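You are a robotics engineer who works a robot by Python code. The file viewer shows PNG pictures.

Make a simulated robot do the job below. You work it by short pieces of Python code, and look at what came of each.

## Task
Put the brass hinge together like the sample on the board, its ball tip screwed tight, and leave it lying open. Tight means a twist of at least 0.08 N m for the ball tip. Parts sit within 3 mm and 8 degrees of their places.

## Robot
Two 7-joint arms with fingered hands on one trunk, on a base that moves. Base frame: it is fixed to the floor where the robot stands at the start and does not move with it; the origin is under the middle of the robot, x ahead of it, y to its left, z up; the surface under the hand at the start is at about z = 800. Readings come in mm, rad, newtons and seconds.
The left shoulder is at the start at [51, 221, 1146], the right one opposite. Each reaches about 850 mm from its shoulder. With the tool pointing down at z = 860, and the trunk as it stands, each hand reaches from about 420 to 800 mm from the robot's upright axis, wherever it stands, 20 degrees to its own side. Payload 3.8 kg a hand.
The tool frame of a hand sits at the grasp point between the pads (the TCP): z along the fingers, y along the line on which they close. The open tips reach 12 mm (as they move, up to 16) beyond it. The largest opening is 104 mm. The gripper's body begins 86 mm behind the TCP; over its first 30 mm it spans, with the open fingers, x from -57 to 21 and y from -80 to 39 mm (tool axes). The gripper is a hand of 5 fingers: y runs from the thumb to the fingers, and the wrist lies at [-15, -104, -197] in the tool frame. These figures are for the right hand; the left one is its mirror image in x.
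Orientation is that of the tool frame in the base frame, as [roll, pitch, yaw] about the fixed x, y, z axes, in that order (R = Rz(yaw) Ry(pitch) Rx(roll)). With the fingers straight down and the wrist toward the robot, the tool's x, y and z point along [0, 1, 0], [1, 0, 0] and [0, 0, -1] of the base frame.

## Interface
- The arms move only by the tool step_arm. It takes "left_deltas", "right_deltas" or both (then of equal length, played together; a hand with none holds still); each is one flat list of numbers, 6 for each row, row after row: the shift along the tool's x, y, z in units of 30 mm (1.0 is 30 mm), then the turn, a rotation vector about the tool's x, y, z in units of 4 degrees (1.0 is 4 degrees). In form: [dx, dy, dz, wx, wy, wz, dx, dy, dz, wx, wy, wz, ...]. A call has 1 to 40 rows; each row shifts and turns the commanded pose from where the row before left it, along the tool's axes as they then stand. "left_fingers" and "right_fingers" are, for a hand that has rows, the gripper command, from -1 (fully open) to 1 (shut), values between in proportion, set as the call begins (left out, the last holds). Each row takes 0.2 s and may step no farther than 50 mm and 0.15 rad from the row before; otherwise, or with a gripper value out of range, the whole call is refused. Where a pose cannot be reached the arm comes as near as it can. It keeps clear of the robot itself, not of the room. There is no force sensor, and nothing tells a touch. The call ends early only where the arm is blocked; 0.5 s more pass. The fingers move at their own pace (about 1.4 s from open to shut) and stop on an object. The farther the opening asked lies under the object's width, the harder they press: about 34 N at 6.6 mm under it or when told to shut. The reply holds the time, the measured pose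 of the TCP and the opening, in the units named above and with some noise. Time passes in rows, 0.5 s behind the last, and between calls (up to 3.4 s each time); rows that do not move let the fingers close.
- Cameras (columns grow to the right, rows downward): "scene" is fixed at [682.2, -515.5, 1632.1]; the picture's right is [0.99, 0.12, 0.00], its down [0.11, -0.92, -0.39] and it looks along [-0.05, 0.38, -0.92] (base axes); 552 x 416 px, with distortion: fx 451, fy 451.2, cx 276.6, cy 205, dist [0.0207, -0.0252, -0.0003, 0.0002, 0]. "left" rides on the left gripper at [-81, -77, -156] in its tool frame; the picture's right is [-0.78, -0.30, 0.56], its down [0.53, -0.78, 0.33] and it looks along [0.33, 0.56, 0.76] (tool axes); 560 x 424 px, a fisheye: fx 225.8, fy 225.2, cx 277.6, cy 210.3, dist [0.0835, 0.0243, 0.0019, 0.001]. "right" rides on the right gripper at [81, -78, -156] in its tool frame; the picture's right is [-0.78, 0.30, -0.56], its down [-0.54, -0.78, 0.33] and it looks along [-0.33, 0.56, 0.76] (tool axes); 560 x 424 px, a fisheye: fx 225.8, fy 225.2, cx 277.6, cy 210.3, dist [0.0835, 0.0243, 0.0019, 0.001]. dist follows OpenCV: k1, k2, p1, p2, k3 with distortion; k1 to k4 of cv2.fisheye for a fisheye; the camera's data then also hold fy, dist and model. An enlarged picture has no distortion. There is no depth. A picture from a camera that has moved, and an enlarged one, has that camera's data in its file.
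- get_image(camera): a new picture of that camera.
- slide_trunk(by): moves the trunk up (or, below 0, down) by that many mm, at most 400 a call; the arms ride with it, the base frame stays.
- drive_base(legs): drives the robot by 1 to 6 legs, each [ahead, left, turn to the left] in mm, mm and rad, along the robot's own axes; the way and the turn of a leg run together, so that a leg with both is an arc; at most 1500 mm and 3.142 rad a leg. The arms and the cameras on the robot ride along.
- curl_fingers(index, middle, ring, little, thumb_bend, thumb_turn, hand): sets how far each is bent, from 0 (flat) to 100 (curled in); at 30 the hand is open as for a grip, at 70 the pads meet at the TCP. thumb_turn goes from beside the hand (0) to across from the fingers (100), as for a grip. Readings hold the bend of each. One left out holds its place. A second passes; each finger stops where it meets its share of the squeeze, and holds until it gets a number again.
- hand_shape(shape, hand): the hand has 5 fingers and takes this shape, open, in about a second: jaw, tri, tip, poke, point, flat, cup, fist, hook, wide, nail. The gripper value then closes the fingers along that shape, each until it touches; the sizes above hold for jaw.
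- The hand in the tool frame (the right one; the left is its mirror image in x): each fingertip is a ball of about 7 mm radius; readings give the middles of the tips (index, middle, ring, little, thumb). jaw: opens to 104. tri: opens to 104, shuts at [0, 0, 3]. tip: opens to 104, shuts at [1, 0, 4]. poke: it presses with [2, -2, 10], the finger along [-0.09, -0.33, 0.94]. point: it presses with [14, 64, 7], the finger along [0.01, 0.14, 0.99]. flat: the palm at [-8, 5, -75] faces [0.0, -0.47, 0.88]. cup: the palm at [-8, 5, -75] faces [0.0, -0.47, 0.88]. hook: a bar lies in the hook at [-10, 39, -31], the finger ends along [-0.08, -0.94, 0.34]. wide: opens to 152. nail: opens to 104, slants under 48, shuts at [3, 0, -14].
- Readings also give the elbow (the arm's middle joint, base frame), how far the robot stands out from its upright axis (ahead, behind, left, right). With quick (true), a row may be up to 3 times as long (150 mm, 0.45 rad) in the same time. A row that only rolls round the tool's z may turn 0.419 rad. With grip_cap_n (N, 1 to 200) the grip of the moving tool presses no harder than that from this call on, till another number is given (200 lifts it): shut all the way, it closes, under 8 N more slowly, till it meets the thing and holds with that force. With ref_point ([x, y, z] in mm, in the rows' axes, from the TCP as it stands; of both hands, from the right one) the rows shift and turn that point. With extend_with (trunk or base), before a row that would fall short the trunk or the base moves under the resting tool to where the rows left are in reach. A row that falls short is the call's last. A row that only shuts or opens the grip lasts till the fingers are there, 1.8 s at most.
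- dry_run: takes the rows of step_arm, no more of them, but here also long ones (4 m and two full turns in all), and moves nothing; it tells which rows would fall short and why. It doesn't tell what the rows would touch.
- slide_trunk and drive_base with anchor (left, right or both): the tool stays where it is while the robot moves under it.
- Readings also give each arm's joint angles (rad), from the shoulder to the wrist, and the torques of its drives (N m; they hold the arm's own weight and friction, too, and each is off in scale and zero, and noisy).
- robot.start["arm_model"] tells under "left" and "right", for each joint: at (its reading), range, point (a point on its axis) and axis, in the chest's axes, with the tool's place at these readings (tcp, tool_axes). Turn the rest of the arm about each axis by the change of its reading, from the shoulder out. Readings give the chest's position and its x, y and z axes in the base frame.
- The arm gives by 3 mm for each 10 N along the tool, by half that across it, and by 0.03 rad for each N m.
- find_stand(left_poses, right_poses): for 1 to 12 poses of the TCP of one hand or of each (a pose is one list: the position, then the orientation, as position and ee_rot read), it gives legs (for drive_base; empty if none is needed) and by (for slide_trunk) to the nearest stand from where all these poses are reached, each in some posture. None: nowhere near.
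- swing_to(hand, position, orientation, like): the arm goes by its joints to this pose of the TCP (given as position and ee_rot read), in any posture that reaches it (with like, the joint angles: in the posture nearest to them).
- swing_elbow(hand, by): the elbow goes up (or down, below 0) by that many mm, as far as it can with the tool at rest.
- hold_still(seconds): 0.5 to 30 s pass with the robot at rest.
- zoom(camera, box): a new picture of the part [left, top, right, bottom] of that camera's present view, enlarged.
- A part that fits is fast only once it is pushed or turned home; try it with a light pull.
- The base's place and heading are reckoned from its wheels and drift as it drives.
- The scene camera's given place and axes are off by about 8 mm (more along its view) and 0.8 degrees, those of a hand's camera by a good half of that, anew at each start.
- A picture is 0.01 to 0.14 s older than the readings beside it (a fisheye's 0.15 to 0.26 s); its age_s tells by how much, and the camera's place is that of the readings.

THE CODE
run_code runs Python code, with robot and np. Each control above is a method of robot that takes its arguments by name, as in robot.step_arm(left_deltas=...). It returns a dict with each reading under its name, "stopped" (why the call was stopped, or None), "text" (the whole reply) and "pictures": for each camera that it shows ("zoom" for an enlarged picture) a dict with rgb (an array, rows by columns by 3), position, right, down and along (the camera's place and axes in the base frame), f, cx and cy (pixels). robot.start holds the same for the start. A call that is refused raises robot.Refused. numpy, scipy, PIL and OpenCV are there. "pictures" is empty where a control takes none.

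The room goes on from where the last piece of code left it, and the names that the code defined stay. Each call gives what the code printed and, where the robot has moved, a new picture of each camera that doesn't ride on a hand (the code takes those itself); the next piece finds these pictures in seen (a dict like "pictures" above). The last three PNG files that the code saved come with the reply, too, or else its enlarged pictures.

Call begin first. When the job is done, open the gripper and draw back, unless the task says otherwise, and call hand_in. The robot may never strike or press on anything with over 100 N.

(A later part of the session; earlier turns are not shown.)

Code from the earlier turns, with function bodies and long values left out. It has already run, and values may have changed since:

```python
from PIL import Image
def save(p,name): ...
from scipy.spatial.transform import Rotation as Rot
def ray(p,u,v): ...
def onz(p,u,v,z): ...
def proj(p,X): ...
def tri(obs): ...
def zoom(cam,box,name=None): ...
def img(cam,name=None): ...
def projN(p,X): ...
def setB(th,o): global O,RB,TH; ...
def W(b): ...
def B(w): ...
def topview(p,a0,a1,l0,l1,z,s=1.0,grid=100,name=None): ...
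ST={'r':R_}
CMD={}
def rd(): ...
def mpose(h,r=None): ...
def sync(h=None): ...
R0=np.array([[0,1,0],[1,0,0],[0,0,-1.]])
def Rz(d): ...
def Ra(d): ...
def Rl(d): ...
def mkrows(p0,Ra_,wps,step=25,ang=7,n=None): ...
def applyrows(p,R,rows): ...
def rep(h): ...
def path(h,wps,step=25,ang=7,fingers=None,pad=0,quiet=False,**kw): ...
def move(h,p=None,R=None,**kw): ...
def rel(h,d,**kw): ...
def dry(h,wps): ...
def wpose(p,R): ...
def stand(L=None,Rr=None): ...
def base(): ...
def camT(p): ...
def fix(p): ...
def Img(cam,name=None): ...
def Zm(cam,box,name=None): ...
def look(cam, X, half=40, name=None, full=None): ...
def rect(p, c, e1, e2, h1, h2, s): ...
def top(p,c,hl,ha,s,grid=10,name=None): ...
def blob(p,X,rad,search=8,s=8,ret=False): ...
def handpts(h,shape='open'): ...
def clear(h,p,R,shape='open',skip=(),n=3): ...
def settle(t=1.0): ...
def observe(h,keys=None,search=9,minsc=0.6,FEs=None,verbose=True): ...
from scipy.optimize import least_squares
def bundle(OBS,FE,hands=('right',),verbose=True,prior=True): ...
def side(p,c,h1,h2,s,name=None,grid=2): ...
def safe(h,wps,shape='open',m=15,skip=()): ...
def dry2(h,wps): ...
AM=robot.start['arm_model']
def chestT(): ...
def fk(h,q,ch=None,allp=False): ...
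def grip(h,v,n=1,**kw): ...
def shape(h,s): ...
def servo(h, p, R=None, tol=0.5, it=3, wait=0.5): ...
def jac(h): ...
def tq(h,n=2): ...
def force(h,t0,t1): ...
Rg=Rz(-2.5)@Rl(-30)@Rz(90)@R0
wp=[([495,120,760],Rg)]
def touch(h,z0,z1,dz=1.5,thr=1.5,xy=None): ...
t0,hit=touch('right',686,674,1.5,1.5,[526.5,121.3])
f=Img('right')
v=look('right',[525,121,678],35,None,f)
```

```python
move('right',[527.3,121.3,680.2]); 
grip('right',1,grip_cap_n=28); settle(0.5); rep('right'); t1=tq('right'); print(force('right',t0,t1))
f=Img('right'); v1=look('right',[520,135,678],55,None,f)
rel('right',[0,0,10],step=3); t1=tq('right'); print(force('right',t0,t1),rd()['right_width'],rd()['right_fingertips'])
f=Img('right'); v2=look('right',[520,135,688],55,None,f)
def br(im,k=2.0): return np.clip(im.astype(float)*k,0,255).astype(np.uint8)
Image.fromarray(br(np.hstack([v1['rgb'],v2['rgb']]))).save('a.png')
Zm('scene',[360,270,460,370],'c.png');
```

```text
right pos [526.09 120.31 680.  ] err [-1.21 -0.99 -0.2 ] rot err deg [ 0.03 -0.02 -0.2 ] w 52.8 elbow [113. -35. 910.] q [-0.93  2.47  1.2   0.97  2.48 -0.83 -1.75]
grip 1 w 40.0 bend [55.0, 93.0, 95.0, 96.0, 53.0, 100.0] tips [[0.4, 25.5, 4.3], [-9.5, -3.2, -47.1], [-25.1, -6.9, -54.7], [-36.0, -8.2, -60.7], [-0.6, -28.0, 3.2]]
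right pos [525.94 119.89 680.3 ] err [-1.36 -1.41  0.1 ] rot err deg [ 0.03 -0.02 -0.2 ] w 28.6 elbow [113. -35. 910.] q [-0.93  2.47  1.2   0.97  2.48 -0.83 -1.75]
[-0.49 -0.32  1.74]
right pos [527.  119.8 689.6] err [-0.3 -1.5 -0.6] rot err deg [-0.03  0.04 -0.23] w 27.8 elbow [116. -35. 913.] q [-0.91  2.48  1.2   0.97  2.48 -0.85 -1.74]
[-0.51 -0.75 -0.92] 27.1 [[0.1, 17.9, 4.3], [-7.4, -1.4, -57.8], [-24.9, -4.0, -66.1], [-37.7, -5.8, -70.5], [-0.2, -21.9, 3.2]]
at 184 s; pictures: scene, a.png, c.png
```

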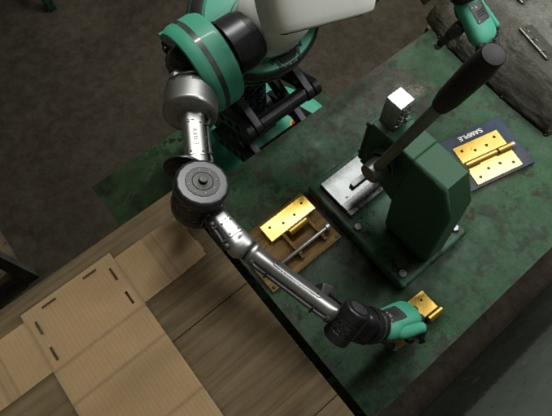

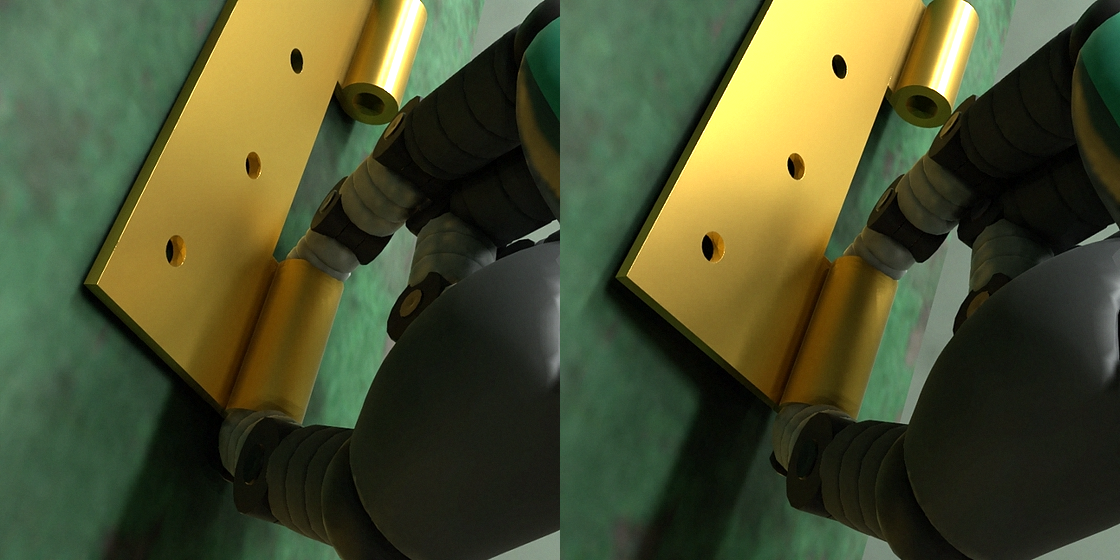

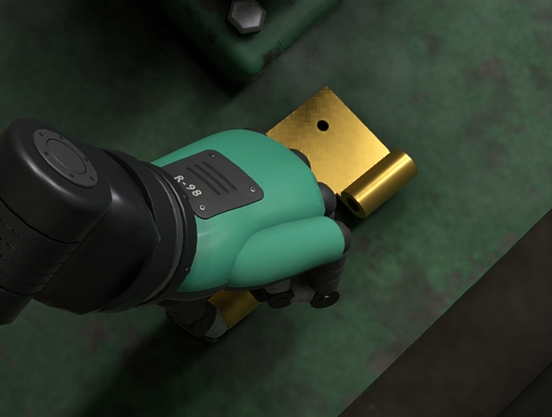

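```python
rel('right',[0,0,14],step=4); t1=tq('right'); print(force('right',t0,t1),rd()['right_width'],rd()['right_fingertips'])
f=Img('right'); v1=look('right',[515,160,700],75,None,f)
settle(4); print(rd()['right_width'],rd()['right_fingertips'])
f=Img('right'); v2=look('right',[515,160,700],75,None,f)
Image.fromarray(br(np.hstack([v1['rgb'],v2['rgb']]),1.6)).save('a.png')
Zm('scene',[360,270,460,370],'c.png');
```

```text
right pos [526.61 121.65 706.  ] err [-0.69  0.35  1.8 ] rot err deg [-0.18 -0.01 -0.26] w 23.7 elbow [115. -38. 922.] q [-0.88  2.47  1.2   0.98  2.47 -0.86 -1.71]
[-0.36 -0.78 -1.8 ] 23.2 [[0.0, 18.1, 3.1], [-7.4, -1.4, -57.8], [-24.9, -4.0, -66.1], [-37.7, -5.8, -70.5], [0.9, -21.4, 1.2]]
23.2 [[0.0, 18.1, 3.1], [-7.4, -1.4, -57.8], [-24.9, -4.0, -66.1], [-37.7, -5.8, -70.5], [-0.8, -21.3, 1.0]]
at 191 s; pictures: scene, a.png, c.png
```

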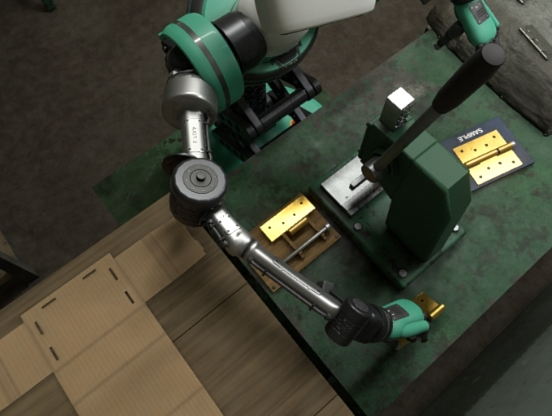

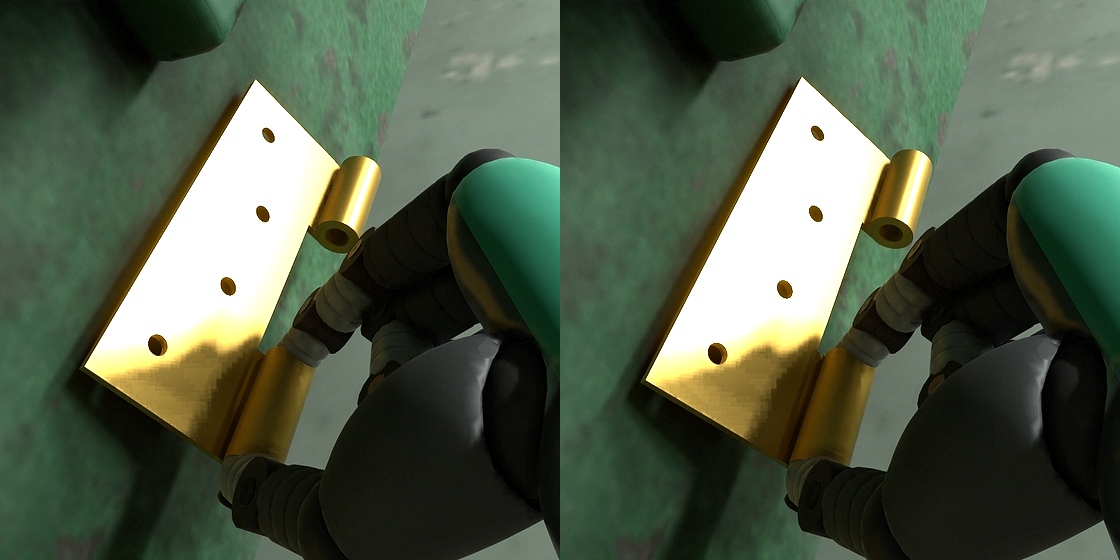

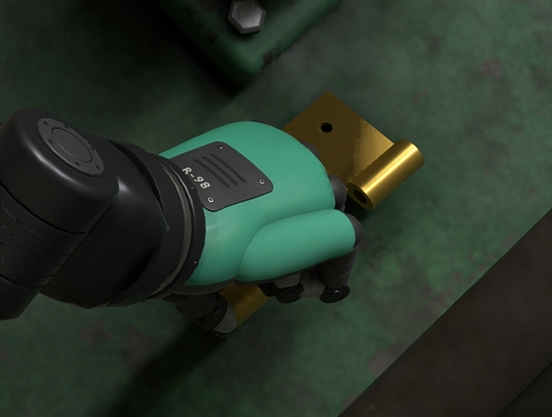

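```python
ims=[]
for z in (720,735):
    move('right',[520 if z==720 else 510,118,z],step=4); t1=tq('right'); print(force('right',t0,t1),rd()['right_width'],rd()['right_fingertips'])
    f=Img('right'); ims.append(look('right',[505,160,700],80,None,f)['rgb'])
settle(4); print(rd()['right_width'],rd()['right_fingertips'])
f=Img('right'); ims.append(look('right',[505,160,700],80,None,f)['rgb'])
Image.fromarray(br(np.hstack(ims),1.4)).save('a.png')
Zm('scene',[360,270,460,370],'c.png');
```

```text
right pos [519.36 116.2  719.9 ] err [-0.64 -1.8  -0.1 ] rot err deg [-0.18  0.04 -0.32] w 23.1 elbow [104. -47. 928.] q [-0.84  2.44  1.19  1.03  2.45 -0.87 -1.69]
[-0.53 -1.11 -1.58] 23.1 [[0.0, 18.1, 3.1], [-7.4, -1.4, -57.8], [-24.9, -4.0, -66.1], [-37.7, -5.8, -70.5], [-0.5, -21.1, 2.5]]
right pos [509.27 117.45 734.9 ] err [-0.73 -0.55 -0.1 ] rot err deg [-0.23  0.04 -0.35] w 23.1 elbow [ 97. -53. 936.] q [-0.79  2.4   1.18  1.1   2.43 -0.87 -1.64]
[-0.82 -1.26 -1.26] 23.4 [[-0.2, 17.4, 2.7], [-7.4, -1.4, -57.8], [-24.9, -4.0, -66.1], [-37.7, -5.8, -70.5], [-0.5, -21.1, 2.5]]
23.4 [[-0.2, 17.4, 2.7], [-7.4, -1.4, -57.8], [-24.9, -4.0, -66.1], [-37.7, -5.8, -70.5], [-0.3, -20.1, 1.7]]
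at 200 s; pictures: scene, a.png, c.png
```

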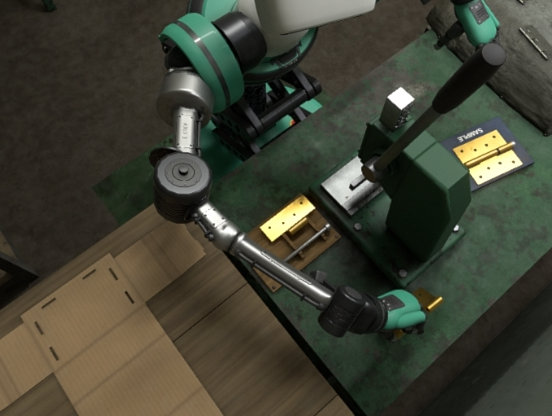

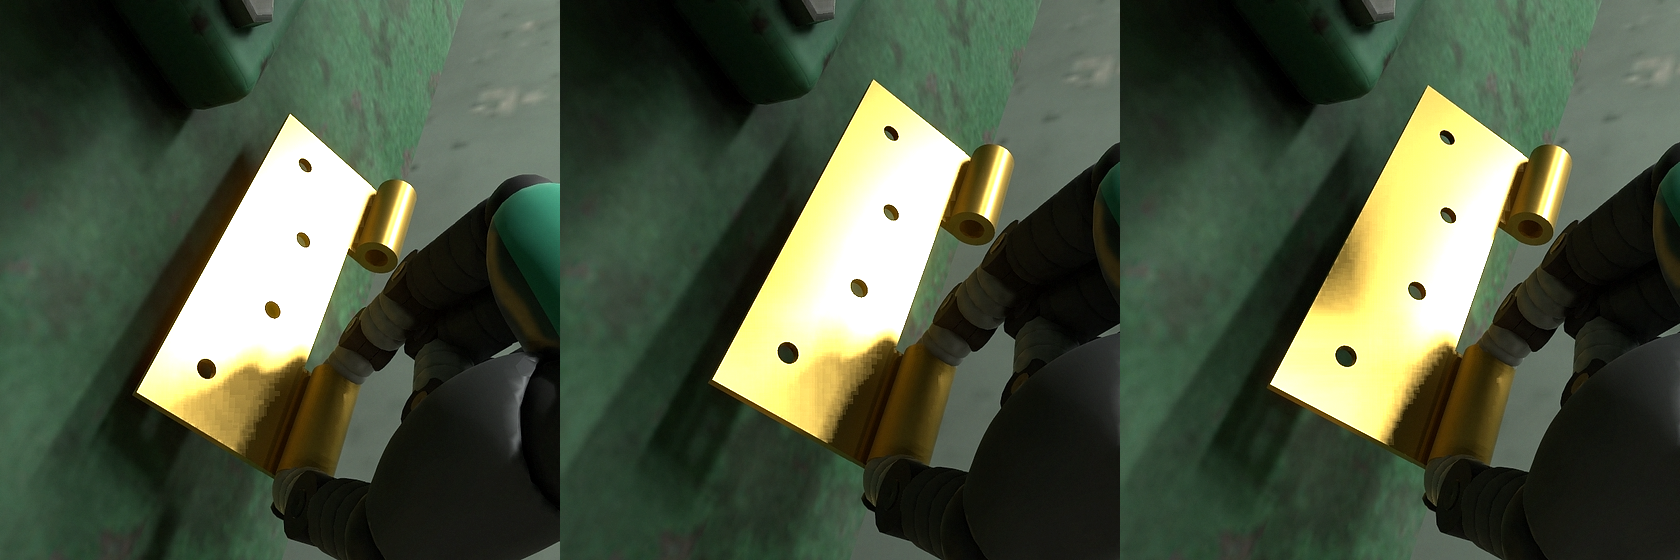

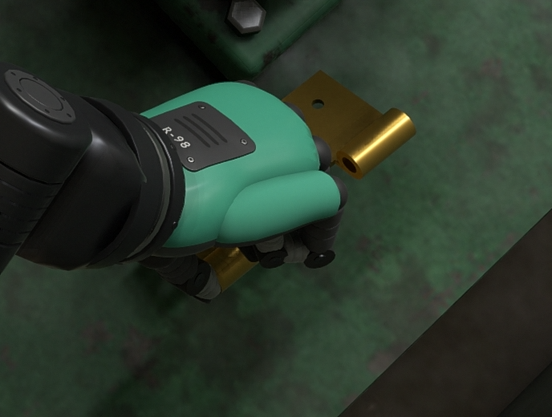

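```python
Rg=CMD['right'][1]
Rg2=Rl(-15)@Rz(90)@R0
wp=[([500,85,770],Rg),([420,78,778],Rg2),([320,78,778],Rg2)]
safe('right',wp,shape='c')
if dry2('right',wp):
    path('right',wp,step=14,ang=4); print(rd()['right_width'])
    f=Img('right'); look('right',CMD['right'][0]+[-15,40,-15],90,'a.png',f)
```

```text
clearance (57, 'cam', 'wood', [502.0, 92.0, 763.0])
10 rows: every row is in reach
right pos [318.75  77.05 778.5 ] err [-1.25 -0.95  0.5 ] rot err deg [0.14 0.1  0.02] w 23.4 elbow [ -22. -145.  944.] q [-0.44  1.9   1.08  1.73  2.29 -1.17 -1.3 ]
23.4
at 204 s; pictures: scene, a.png
```

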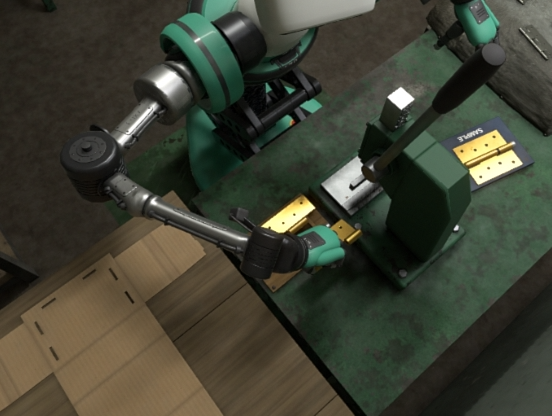

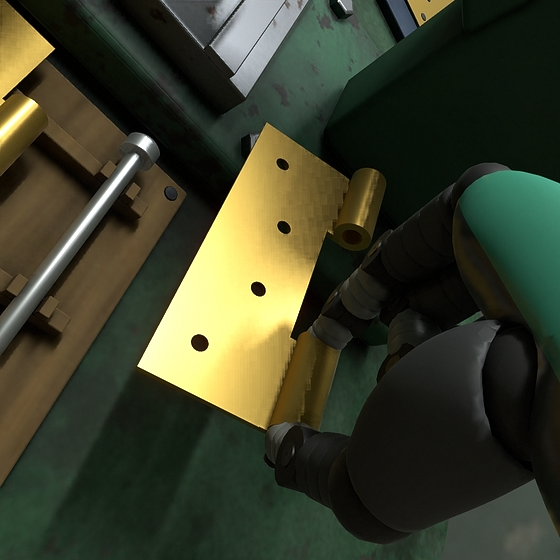

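```python
ST['r']=robot.drive_base(legs=[[-210,0,0]]); print(rd()['stopped']); settle(0.5); sync(); print(base()); rep('right'); rep('left')
wp=[([88,120,765],Rg2),([88,290,745],Rg2)]
safe('right',wp,shape='c')
if dry2('right',wp+[([88,290,680],Rg2)]):
    path('right',wp,step=16,ang=4); print(rd()['right_width'])
f=Img('right'); v=look('right',CMD['right'][0]+[-15,40,-15],90,'a.png',f)
```

```text
None
(array([-495.06,  346.43]), np.float64(-0.2750460045864737))
right pos [103.76  74.04 779.  ] err [0. 0. 0.] rot err deg [0. 0. 0.] w 23.4 elbow [-243. -144.  948.] q [-0.45  1.91  1.08  1.73  2.29 -1.17 -1.3 ]
left pos [-30.47 597.42 831.2 ] err [0. 0. 0.] rot err deg [0. 0. 0.] w 104.0 elbow [-323.  858.  910.] q [ 1.29  1.6  -0.18  2.49  1.55 -1.52  0.92]
clearance (60, 'th', 'wood', [101.0, 82.0, 777.0])
13 rows: every row is in reach
right pos [ 87.67 289.77 742.7 ] err [-0.33 -0.23 -2.3 ] rot err deg [ 0.14  0.22 -0.16] w 23.4 elbow [-150.  -69.  993.] q [-0.48  2.35  1.05  1.92  2.17 -0.7  -0.81]
23.4
at 210 s; pictures: scene, a.png
```

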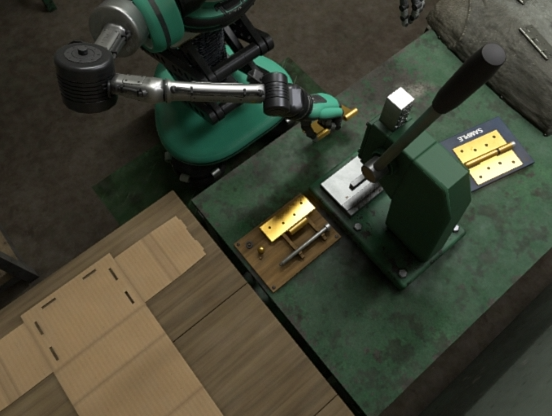

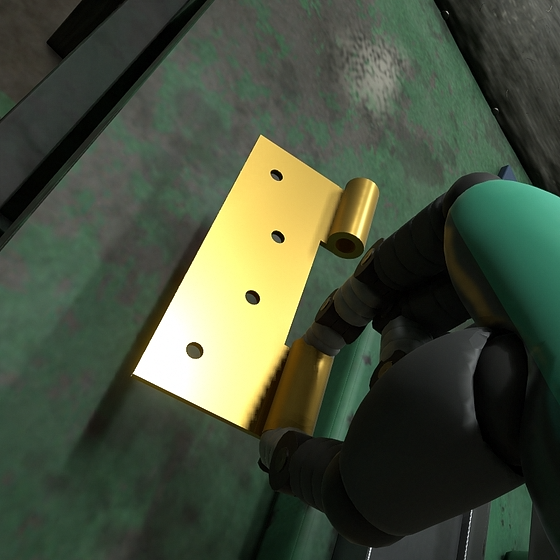

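```python
def pnp(p,model,px,x0):
    def res(x):
        Rm=Rot.from_rotvec(x[3:]).as_matrix()
        return (projN(p,np.array(model,float)@Rm.T+x[:3])-np.array(px,float)).ravel()
    s=least_squares(res,x0); return s.x[:3],Rot.from_rotvec(s.x[3:]).as_matrix(),np.abs(s.fun).max()
# leaf frame: origin on the axis at mid length; x away from plate, y along axis, z up; plate top at z=-5
HM=[(-38,46.5,-5),(-27,16.2,-5),(-27,-16.2,-5),(-38,-46.5,-5)]
t,Rm,e=pnp(v,HM+[(-52.5,63.5,-5),(-52.5,-63.5,-5),(-9,27.5,-5)],[(276,175),(278,237),(252,297),(194,350),(260,135),(133,375),(319,241)],np.r_[88,335,738,0,-0.4,0])
print(t,Rot.from_matrix(Rm).as_euler('yxz',degrees=True),e)
for q in [(-52.5,63.5,-8),(-52.5,-63.5,-8),(0,45,0),(0,-45,0)]: print(t+Rm@q)
```

```text
[ 91.01 337.43 733.96] [-19.93  -3.55  -0.47] 1.0330324956370305
[ 44.88 399.62 704.67]
[ 43.85 272.86 712.52]
[ 91.37 382.35 731.18]
[ 90.64 292.52 736.75]
at 210 s; pictures: none, as the robot has not moved
```

```python
move('right',[78,292,712],step=8); t0=tq('right')
for z in (700,692,686,683,681,679.5):
    move('right',[78,292,z],step=3,quiet=True); t1=tq('right'); F=force('right',t0,t1); print(z,mpose('right')[0],F.round(1))
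    if F[2]>4: break
f=Img('right'); v=look('right',CMD['right'][0]+[-15,40,-5],90,'a.png',f); top(v,[55,337,670],80,45,7,10,'b.png');
```

```text
right pos [ 76.63 293.02 709.8 ] err [-1.37  1.02 -2.2 ] rot err deg [ 0.03  0.1  -0.19] w 23.4 elbow [-149.  -65.  991.] q [-0.51  2.36  1.    1.97  2.1  -0.62 -0.78]
700 [ 77.83 292.93 698.3 ] [-0.6  0.   2.3]
692 [ 78.  294.2 690.2] [-0.2  0.4  2.2]
686 [ 77.97 292.78 685.2 ] [-0.5  1.1  3. ]
683 [ 76.87 294.08 680.7 ] [-0.   1.1  2.6]
681 [ 78.19 292.99 679.4 ] [-0.   1.3  4.3]
at 221 s; pictures: scene, a.png, b.png
```

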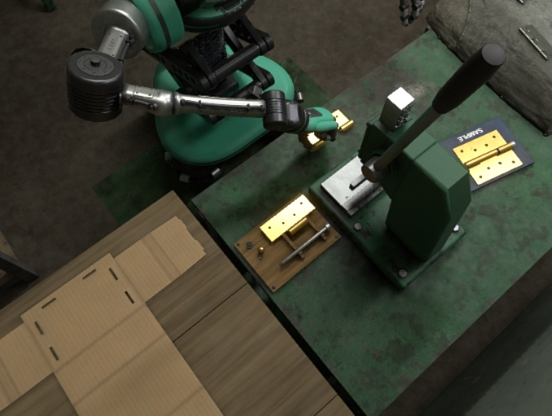

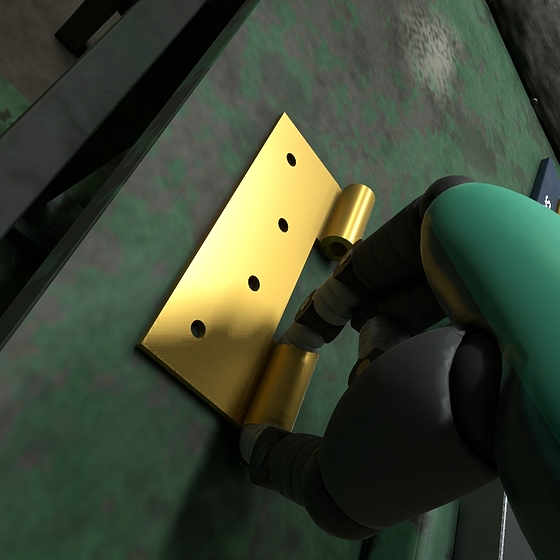

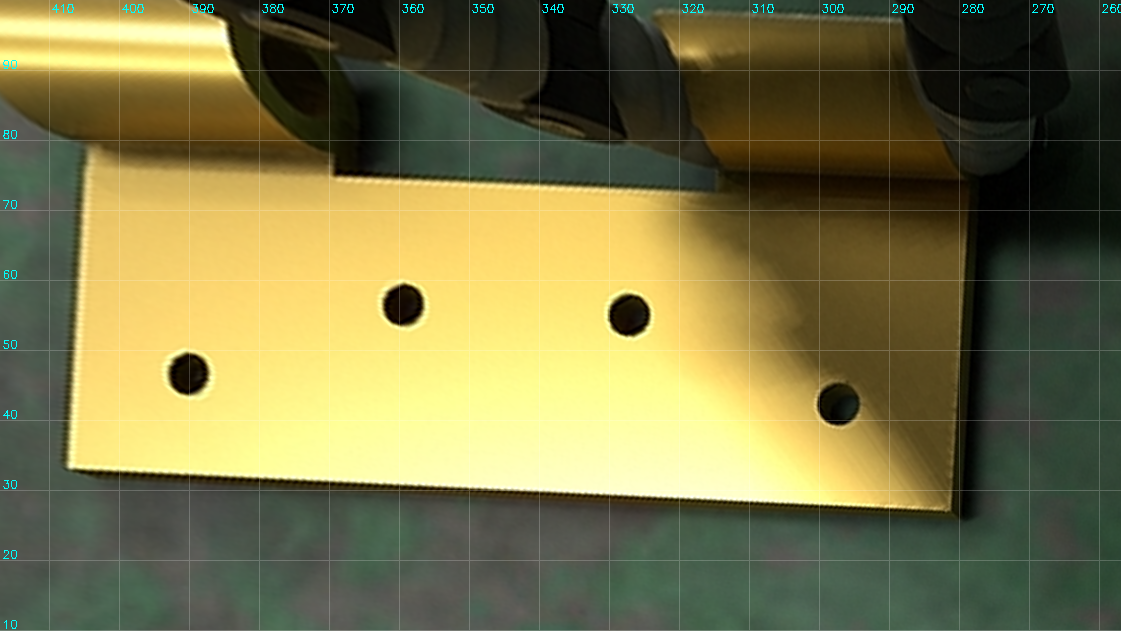

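```python
move('right',[77,292,682],Rz(3)@Rg2,ang=1); settle(0.5)
grip('right',0.05); settle(0.5); print(rd()['right_width'])
rel('right',[0,0,30],step=6); rel('right',[-10,-20,60])
settle(1)
f=Img('right'); v=look('right',[55,337,670],85,'a.png',f); top(v,[55,337,670],80,45,7,10,'b.png');
```

```text
right pos [ 75.88 294.52 679.3 ] err [-1.12  2.52 -2.7 ] rot err deg [ 0.25  0.   -0.2 ] w 23.8 elbow [-142.  -68.  973.] q [-0.59  2.36  1.    1.96  2.09 -0.58 -0.86]
grip 0.05 w 39.4 bend [60.0, 95.0, 96.0, 97.0, 58.0, 100.0] tips [[0.9, 21.4, 2.6], [-8.3, -3.2, -50.3], [-24.8, -6.7, -56.5], [-35.5, -7.8, -64.1], [-0.1, -20.1, 0.5]]
32.2
right pos [ 76.77 293.02 709.1 ] err [-0.23  1.02 -2.9 ] rot err deg [ 0.15 -0.18  0.17] w 50.2 elbow [-150.  -70.  982.] q [-0.55  2.34  1.03  1.96  2.13 -0.65 -0.87]
right pos [ 64.58 272.96 769.5 ] err [-2.42  0.96 -2.5 ] rot err deg [ 0.26 -0.17  0.14] w 50.1 elbow [-171.  -90.  996.] q [-0.44  2.25  1.09  1.98  2.21 -0.8  -0.87]
at 229 s; pictures: scene, a.png, b.png
```

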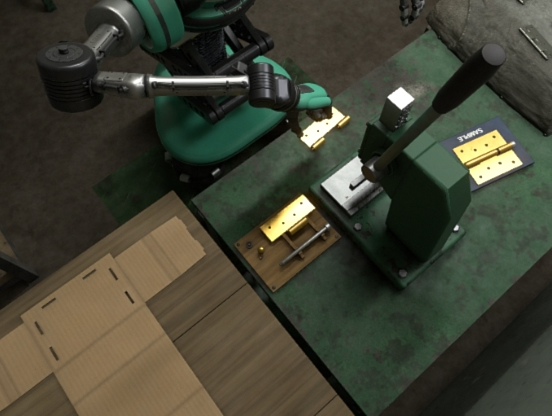

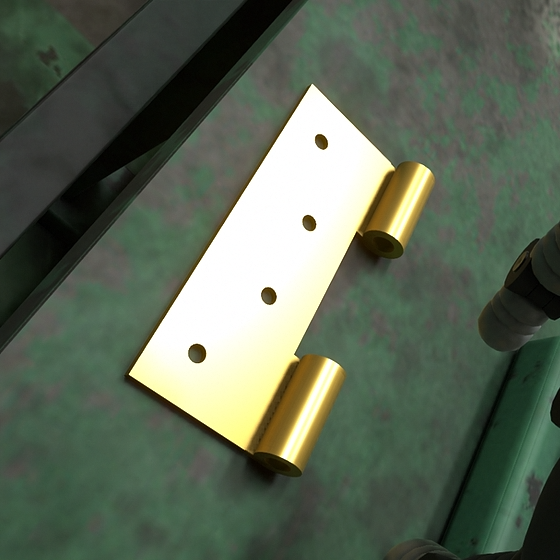

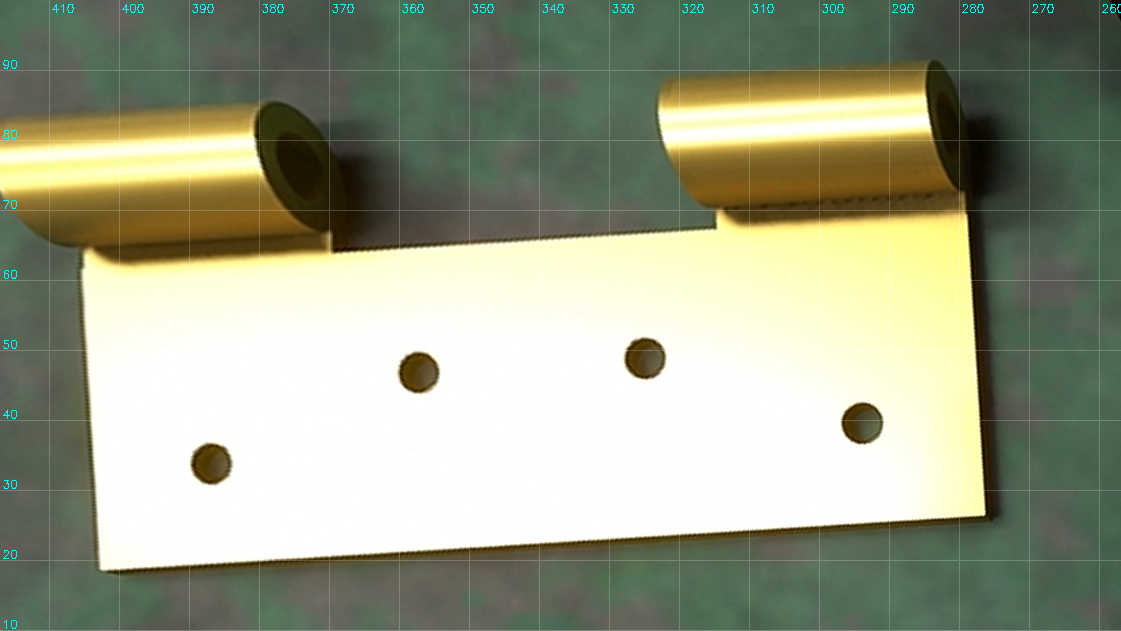

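```python
ST['r']=robot.slide_trunk(by=85); print(rd()['stopped'],rd()['trunk travel left (down, up)'],B(rd()['chest position'])); settle(1); sync(); rep('left'); rep('right')
wp=[([100,170,800],Rl(-15)@Rz(90)@R0)]
safe('right',wp,shape='c'); path('right',wp); settle(1.5)
observe('right')
f=Img('right','a.png'); v=look('right',[120,300,670],130,None,f); top(v,[100,310,668],130,90,4,20,'b.png');
```

```text
None [-97.0, 359.0] [-425.17  343.89 1010.  ]
left pos [-30.53 597.92 915.9 ] err [0. 0. 0.] rot err deg [0. 0. 0.] w 104.0 elbow [-310.  846.  959.] q [ 1.07  1.32 -0.24  2.4   1.29 -1.65  0.87]
right pos [ 66.69 272.63 853.4 ] err [0. 0. 0.] rot err deg [0. 0. 0.] w 50.1 elbow [-187.  -69. 1096.] q [-0.71  2.34  1.09  1.81  2.25 -0.78 -0.99]
clearance (80, 'f2', 'phead', [90.0, 202.0, 816.0])
right pos [ 99.18 170.66 801.6 ] err [-0.82  0.66  1.6 ] rot err deg [ 0.03  0.05 -0.53] w 50.1 elbow [-215. -107. 1057.] q [-0.83  2.17  1.05  1.7   2.27 -0.83 -1.24]
[('sA', [-1.4, -4.5], 0.88)]
at 235 s; pictures: scene, a.png, b.png
```

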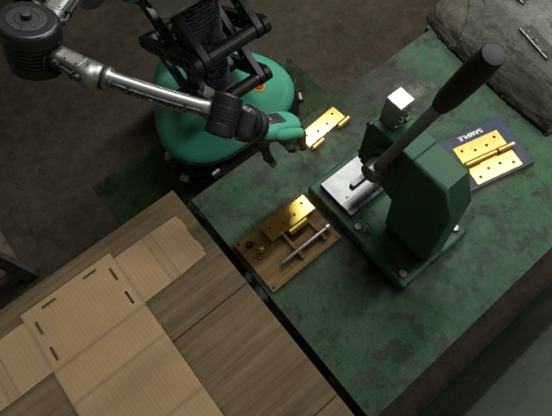

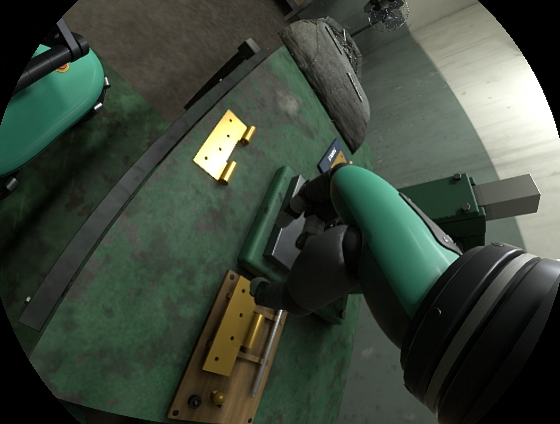

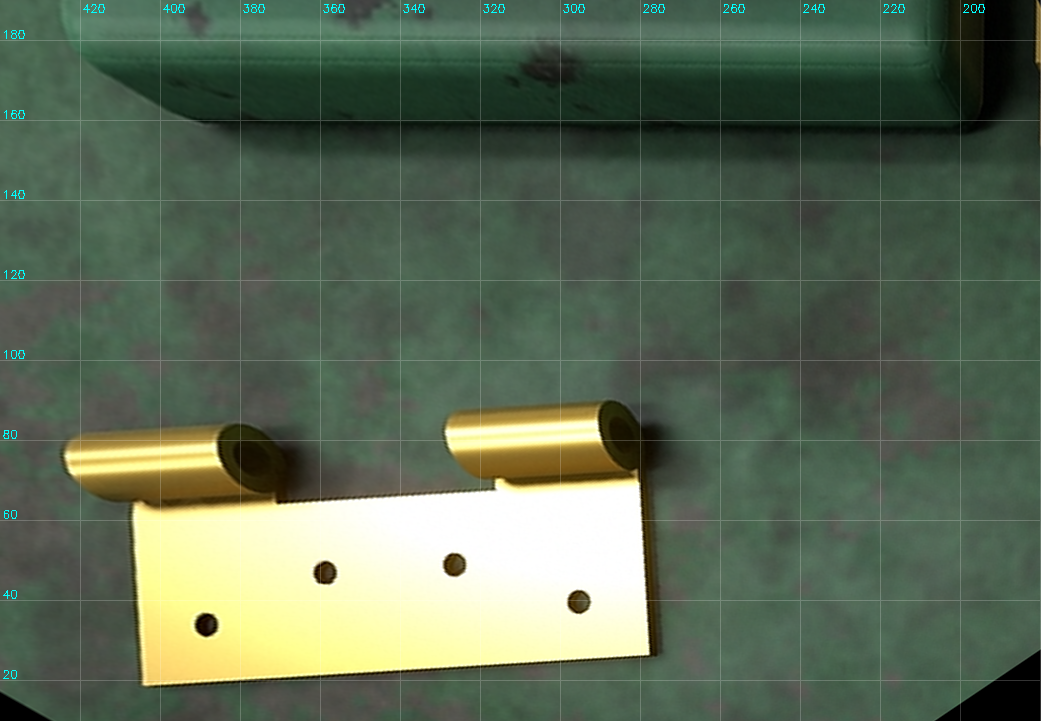

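```python
Rg=Rl(-12)@Rz(90)@R0
wp=[([200,112,760],Rg)]
safe('right',wp,shape='c'); path('right',wp); grip('right',-0.22); settle(1.5); print(rd()['right_width'],rd()['right_fingertips'])
observe('right')
f=Img('right'); v=look('right',[200,112,688],80,'a.png',f); top(v,[200,112,687],80,45,7,10,'b.png');
Rp=Rz(3.4)@Rl(0)@Rz(-90)@R0
dry2('right',[([212,114,696],Rg),([150,130,760],Rg),([80,250,760],R0),([85,340,750],Rp),([95,340,680],Rp)])
```

```text
clearance (49, 'i', 'tray', [200.0, 112.0, 760.0])
right pos [199.78 113.57 761.2 ] err [-0.22  1.57  1.2 ] rot err deg [ 0.26 -0.26 -0.14] w 50.1 elbow [-149.  -46. 1016.] q [-1.11  2.45  1.18  0.99  2.49 -1.09 -1.62]
grip -0.22 w 61.1 bend [45.0, 93.0, 95.0, 96.0, 48.0, 100.0] tips [[0.1, 38.1, 4.2], [-9.5, -3.8, -47.0], [-25.0, -6.7, -55.1], [-36.2, -8.4, -60.5], [-0.4, -40.2, 3.1]]
61.1 [[0.1, 38.1, 4.2], [-9.5, -3.8, -47.0], [-25.0, -6.7, -55.1], [-36.2, -8.4, -60.5], [-0.4, -40.2, 3.1]]
[('sA', [-1.6, -4.4], 0.68), ('sB', [-3.0, -3.7], 0.9), ('sC', [-3.6, -3.8], 0.98), ('sD', [-2.9, -4.4], 0.97), ('h1', [-2.1, -3.7], 0.8), ('h2', [-3.1, -3.1], 0.81), ('h3', [-3.2, -3.1], 0.87), ('h4', [-3.2, -3.4], 0.91)]
28 rows: right hand would fall short: row 2, 18, 19, 20, 21, 22, 23, 24, 25, 26, 27, 28 (row 2: joint 1, 2 at its end (1 is at the shoulder); short by 7.0 mm and 0.0 rad; another posture of the arm reaches the last pose; with extend_with the robot looks for a place from which the rows are in reach)
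at 239 s; pictures: scene, a.png, b.png
```

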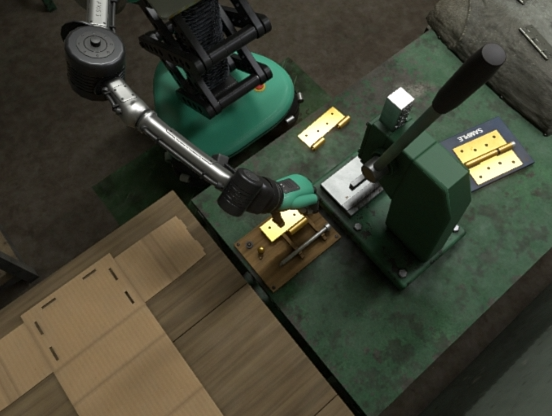

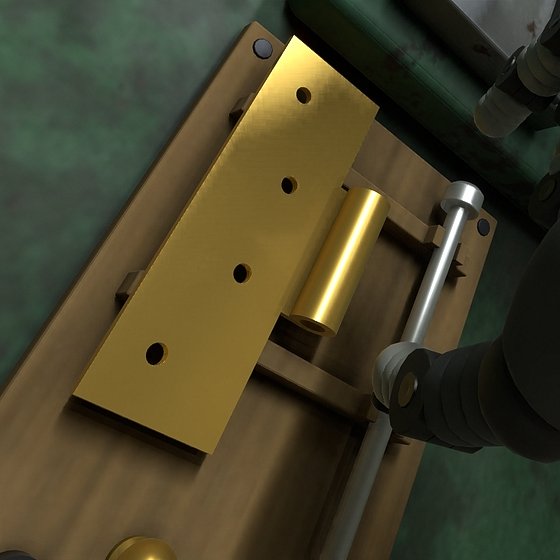

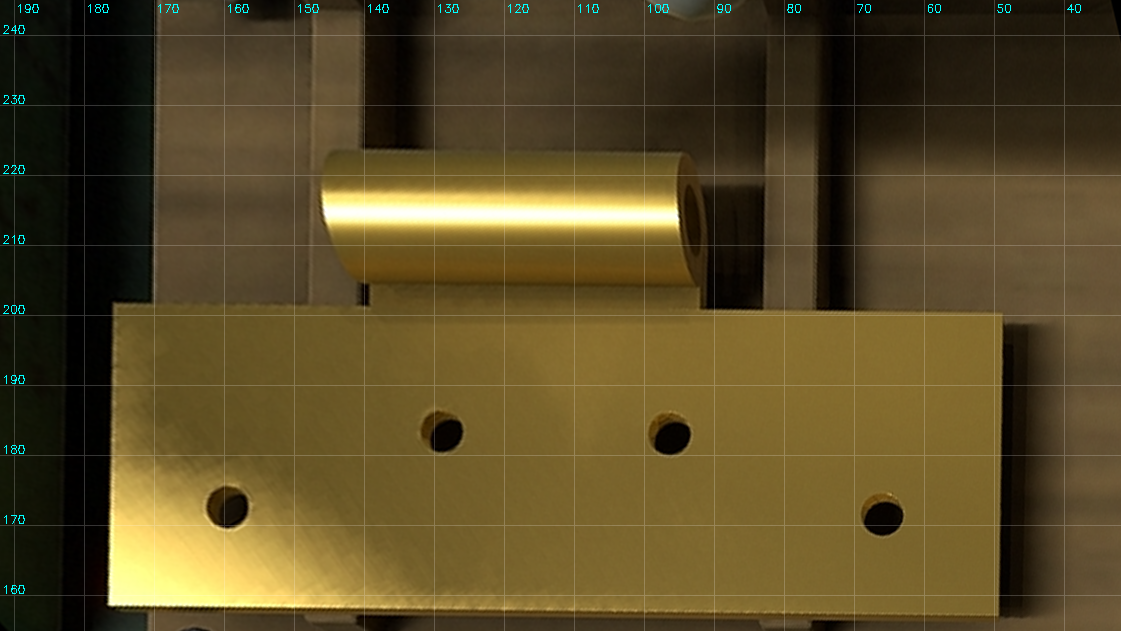

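```python
LIM=np.array(AM['right']['range'])
def ik(h,p,R,q0,ch=None,wc=0.02):
    ch=ch or chestT(); mid=LIM.mean(1); half=(LIM[:,1]-LIM[:,0])/2
    def res(q):
        pp,RR=fk(h,q,ch); return np.r_[(pp-p)/10,Rot.from_matrix(RR@R.T).as_rotvec()*20,wc*((q-mid)/half)**3*5]
    s=least_squares(res,np.clip(q0,LIM[:,0]+1e-3,LIM[:,1]-1e-3),bounds=(LIM[:,0],LIM[:,1]),max_nfev=60)
    pp,RR,P=fk(h,s.x,ch,True)
    return s.x,np.linalg.norm(pp-p),np.degrees(np.linalg.norm(Rot.from_matrix(RR@R.T).as_rotvec())),P[3]
def ikrep(h,poses,db=(0,0,0),q0=None):
    c,Rc=chestT(); ch=(c+np.array(db,float),Rc); q=np.array(q0 if q0 is not None else [0.5,1.0,0.0,1.7,0.8,-1.0,0.5])
    for p,R in poses:
        q,e,er,el=ik(h,np.array(p,float),R,q,ch); print(p,'err',round(e,1),round(er,1),'q',q,'elbow',el.round(0),'margin',np.minimum(q-LIM[:,0],LIM[:,1]-q).min().round(2))
for db in [(0,0,0),(50,40,0)]:
    print(db); ikrep('right',[([210,115,696],Rg),([120,150,750],Rg),([80,200,750],R0),([85,200,700],Rp),([95,340,680],Rp)],db)
```

```text
(0, 0, 0)
[210, 115, 696] err 0.0 0.0 q [ 1.47  0.55 -0.93  0.82  1.66 -1.33 -1.57] elbow [-145.  -10.  901.] margin 0.67
[120, 150, 750] err 0.0 0.0 q [ 1.4   0.89 -1.    1.52  1.74 -1.24 -1.18] elbow [-205.  -89.  910.] margin 0.77
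[80, 200, 750] err 0.0 0.0 q [ 1.61  0.93 -1.39  2.05  0.8  -1.32  1.17] elbow [-199.  -94.  944.] margin 0.46
[85, 200, 700] err 0.0 0.0 q [ 2.03  0.35 -2.01  1.49  1.4  -1.75  2.63] elbow [-106.   48. 1017.] margin 0.26
[95, 340, 680] err 0.0 0.0 q [ 1.85 -0.11 -1.9   0.98  1.38 -1.82  2.59] elbow [-102.  181.  971.] margin 0.18
(50, 40, 0)
[210, 115, 696] err 0.0 0.0 q [ 1.35  0.79 -0.92  1.14  1.74 -1.31 -1.51] elbow [-143.  -30.  893.] margin 0.7
[120, 150, 750] err 0.0 0.0 q [ 1.24  1.09 -0.88  1.72  1.79 -1.22 -1.2 ] elbow [-206.  -86.  915.] margin 0.78
[80, 200, 750] err 0.0 0.0 q [ 1.49  1.14 -1.29  2.26  0.79 -1.31  1.16] elbow [-203.  -92.  944.] margin 0.25
[85, 200, 700] err 0.0 0.0 q [ 2.06  0.54 -2.03  1.78  1.36 -1.76  2.73] elbow [ -77.   34. 1023.] margin 0.25
[95, 340, 680] err 0.0 0.0 q [ 1.99  0.08 -2.03  1.4   1.52 -1.75  2.8 ] elbow [ -45.  166. 1008.] margin 0.2
at 239 s; pictures: none, as the robot has not moved
```

```python
wp=[([150,130,820],Rg),([-20,150,900],Rl(-12)@Rz(60)@R0)]
safe('right',wp,shape='c'); path('right',wp)
q,e,er,el=ik('right',*CMD['right'],np.array([1.3,1.0,-0.9,1.8,1.5,-1.3,-0.8])); print(q,e,er,el)
q0=np.array(rd()['right_joint angles'])
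for s in np.linspace(0,1,6):
    p_,R__,P=fk('right',q0+(q-q0)*s,allp=True); print(p_.round(0),P[3].round(0),clear('right',p_,R__)[0])
```

```text
clearance (55, 'i', 'tray', [194.0, 114.0, 767.0])
right pos [-23.35 150.45 901.9 ] err [-3.35  0.45  1.9 ] rot err deg [ 0.05 -0.43 -0.53] w 61.1 elbow [-345. -164. 1029.] q [-0.33  1.68  0.96  2.31  1.83 -0.95 -0.27]
[ 1.37  1.43 -0.71  2.29  1.74 -1.1  -0.26] 0.0032915829162432756 0.0008772712040538517 [-327.24 -163.51  984.6 ]
[-23. 152. 902.] [-343. -165. 1028.] (176, 't', 'wood')
[-21. 130. 902.] [-357. -168. 1020.] (161, 't', 'wood')
[-21. 120. 901.] [-362. -169. 1007.] (154, 't', 'wood')
[-20. 123. 901.] [-358. -169.  993.] (155, 't', 'wood')
[-20. 134. 900.] [-345. -167.  985.] (162, 't', 'wood')
[-20. 150. 900.] [-327. -164.  985.] (173, 't', 'wood')
at 242 s; pictures: scene
```

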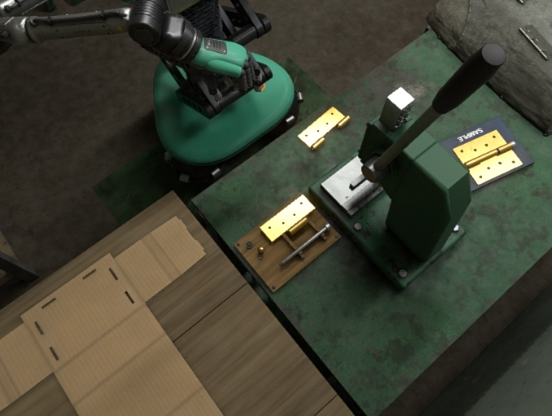

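```python
def swing(h,p,R,like=None):
    w=wpose(p,R); a=dict(hand=h,position=w[:3],orientation=w[3:])
    if like is not None: a['like']=[float(x) for x in like]
    ST['r']=robot.swing_to(**a); print(rd()['stopped']); CMD[h]=(np.array(p,float),R.copy()); settle(0.5); rep(h)
swing('right',*CMD['right'],like=q)
Rg=Rz(-0.65)@Rl(-8)@Rz(90)@R0
wpB=[([150,125,800],Rg),([209,115.6,740],Rg),([209,115.6,696],Rg),([209,115.6,745],Rg),([100,150,750],Rg),([80,200,750],R0),([85,280,745],Rp),([95,340,680],Rp)]
dry2('right',wpB)
```

```text
None
right pos [-20.27 148.56 900.4 ] err [-0.27 -1.44  0.4 ] rot err deg [ 0.06  0.24 -0.02] w 61.2 elbow [-330. -164. 1000.] q [-1.18  1.67  1.86  2.29  1.8  -1.05 -0.26]
37 rows: right hand would fall short: row 8, 30, 31, 32, 33, 34, 35, 36, 37 (row 8: joint 1, 2 at its end (1 is at the shoulder); short by 32.0 mm and 0.0 rad; another posture of the arm reaches the last pose; with extend_with the robot looks for a place from which the rows are in reach)
at 246 s; pictures: scene
```

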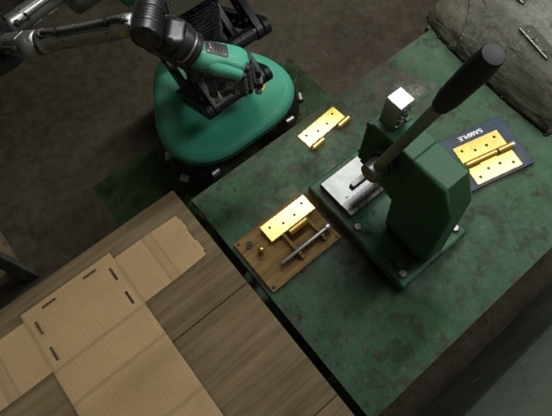

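```python
pt=np.array([40,170,850.]); Rt=Rl(-10)@Rz(75)@R0
q,e,er,el=ik('right',pt,Rt,np.array([1.3,0.9,-0.9,1.8,1.5,-1.3,-0.8])); print(q,e,er,el)
q0=np.array(rd()['right_joint angles'])
for s in np.linspace(0,1,6):
    p_,R__,P=fk('right',q0+(q-q0)*s,allp=True); print(p_.round(0),P[3].round(0),clear('right',p_,R__)[0])
```

```text
[ 1.52  1.15 -0.96  2.    1.75 -1.18 -0.6 ] 0.0006439826993703056 5.268457852681784e-05 [-250.82 -136.    951.19]
[-20. 149. 902.] [-331. -166. 1001.] (173, 't', 'wood')
[ -7.  87. 894.] [-361. -171.  998.] (124, 't', 'wood')
[  1.  56. 880.] [-373. -171.  970.] (93, 't', 'wood')
[ 13.  71. 863.] [-353. -165.  936.] (83, 't', 'wood')
[ 29. 121. 854.] [-305. -153.  924.] (115, 't', 'wood')
[ 40. 170. 850.] [-251. -136.  951.] (119, 'l', 'phead')
at 246 s; pictures: none, as the robot has not moved
```

```python
swing('right',pt,Rt,like=q)
dry2('right',wpB)
```

```text
None
right pos [ 40.61 169.95 849.8 ] err [ 0.61 -0.05 -0.2 ] rot err deg [ 0.14 -0.13 -0.13] w 61.2 elbow [-249. -135.  940.] q [ 1.47  1.14 -0.9   2.    1.73 -1.21 -0.59]
35 rows: every row is in reach
at 251 s; pictures: scene
```

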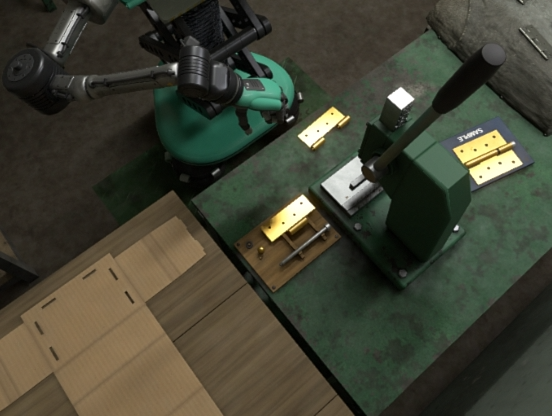

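```python
wp=[([20,690,880],R0)]; safe('left',wp); path('left',wp)
wp=[([150,125,800],Rg),([209,115.6,745],Rg),([209,115.6,718],Rg)]
safe('right',wp,shape='c',m=5); path('right',wp,step=18); settle(1.5); rep('right')
observe('right')
f=Img('right'); v=look('right',[200,112,688],75,'a.png',f); top(v,[200,112,687],80,45,7,10,'b.png');print(rd()['right_fingertips'])
```

```text
clearance (140, 'r', 'bag', [20.0, 690.0, 880.0])
left pos [ 21.57 688.72 880.2 ] err [ 1.57 -1.28  0.2 ] rot err deg [ 0.11 -0.09  0.08] w 104.0 elbow [-372.  858. 1039.] q [ 0.85  1.7  -0.31  2.17  1.41 -1.14  0.63]
clearance (7, 'i', 'tray', [209.0, 116.0, 718.0])
right pos [209.38 116.14 719.4 ] err [0.38 0.54 1.4 ] rot err deg [-0.04 -0.14  0.11] w 61.2 elbow [-132.   -1.  920.] q [ 1.55  0.52 -1.    0.74  1.71 -1.4  -1.53]
right pos [209.23 115.86 719.7 ] err [0.23 0.26 1.7 ] rot err deg [-0.21 -0.13 -0.09] w 61.2 elbow [-132.   -1.  920.] q [ 1.55  0.52 -1.    0.74  1.71 -1.4  -1.53]
[('sA', [-0.8, -2.7], 0.6), ('sC', [-2.6, -2.1], 0.97), ('sD', [-1.7, -2.6], 0.96), ('h1', [-1.2, -1.9], 0.82), ('h2', [-2.2, -1.2], 0.79), ('h3', [-2.3, -1.3], 0.85), ('h4', [-2.3, -1.6], 0.92)]
[[0.1, 38.1, 4.2], [-9.5, -3.8, -47.0], [-25.0, -6.7, -55.1], [-36.2, -8.4, -60.5], [-0.4, -40.2, 3.1]]
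at 258 s; pictures: scene, a.png, b.png
```

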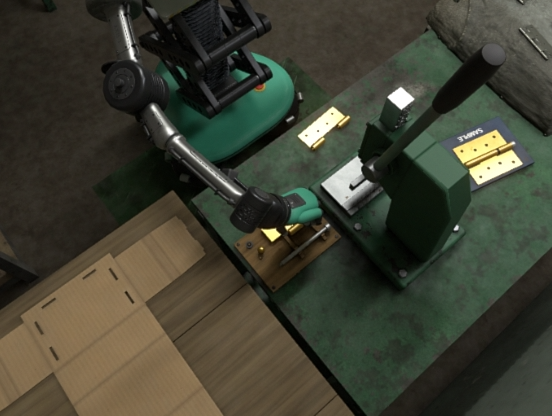

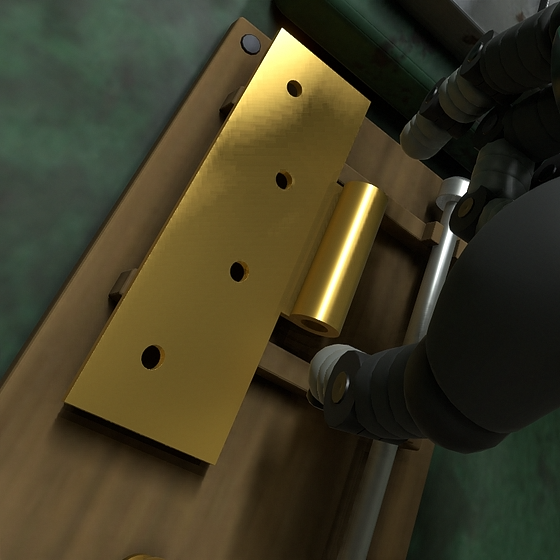

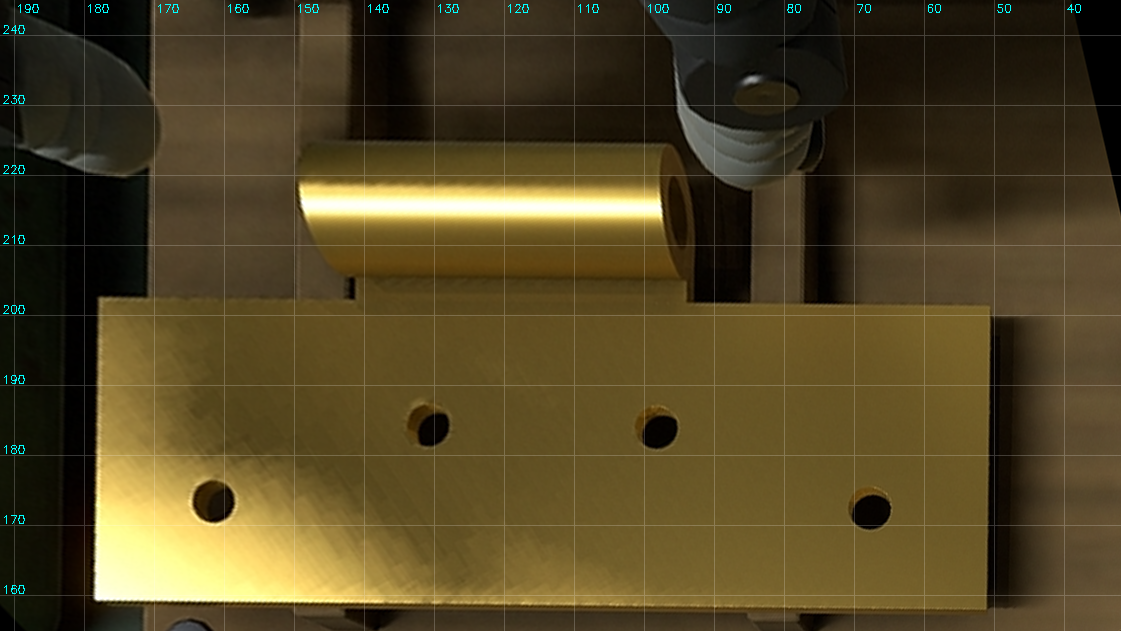

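```python
def waitw(h,lo=None,n=8):
    w=None
    for i in range(n):
        settle(0.5); w2=rd()[h+'_width']
        if (lo is not None and w2>=lo) or (lo is None and w is not None and abs(w2-w)<0.6): break
        w=w2
    print('width',rd()[h+'_width'],rd()[h+'_fingertips'])
t0,hit=touch('right',703,695,1.5,1.3,[210.8,118])
f=Img('right'); v=look('right',[208,117,690],45,'a.png',f)
```

```text
cmd 701.5 meas [210.42 118.95 701.1 ] F [ 0.  -0.5  0.6]
cmd 700.0 meas [209.85 118.68 699.7 ] F [ 0.1 -0.   0.1]
cmd 698.5 meas [212.11 118.35 699.4 ] F [ 0.2 -0.2  0.1]
cmd 697.0 meas [210.81 117.1  698.4 ] F [-0.  -0.3  0.3]
cmd 695.5 meas [211.04 118.02 694.6 ] F [ 0.1 -0.2  0.4]
at 268 s; pictures: scene, a.png
```

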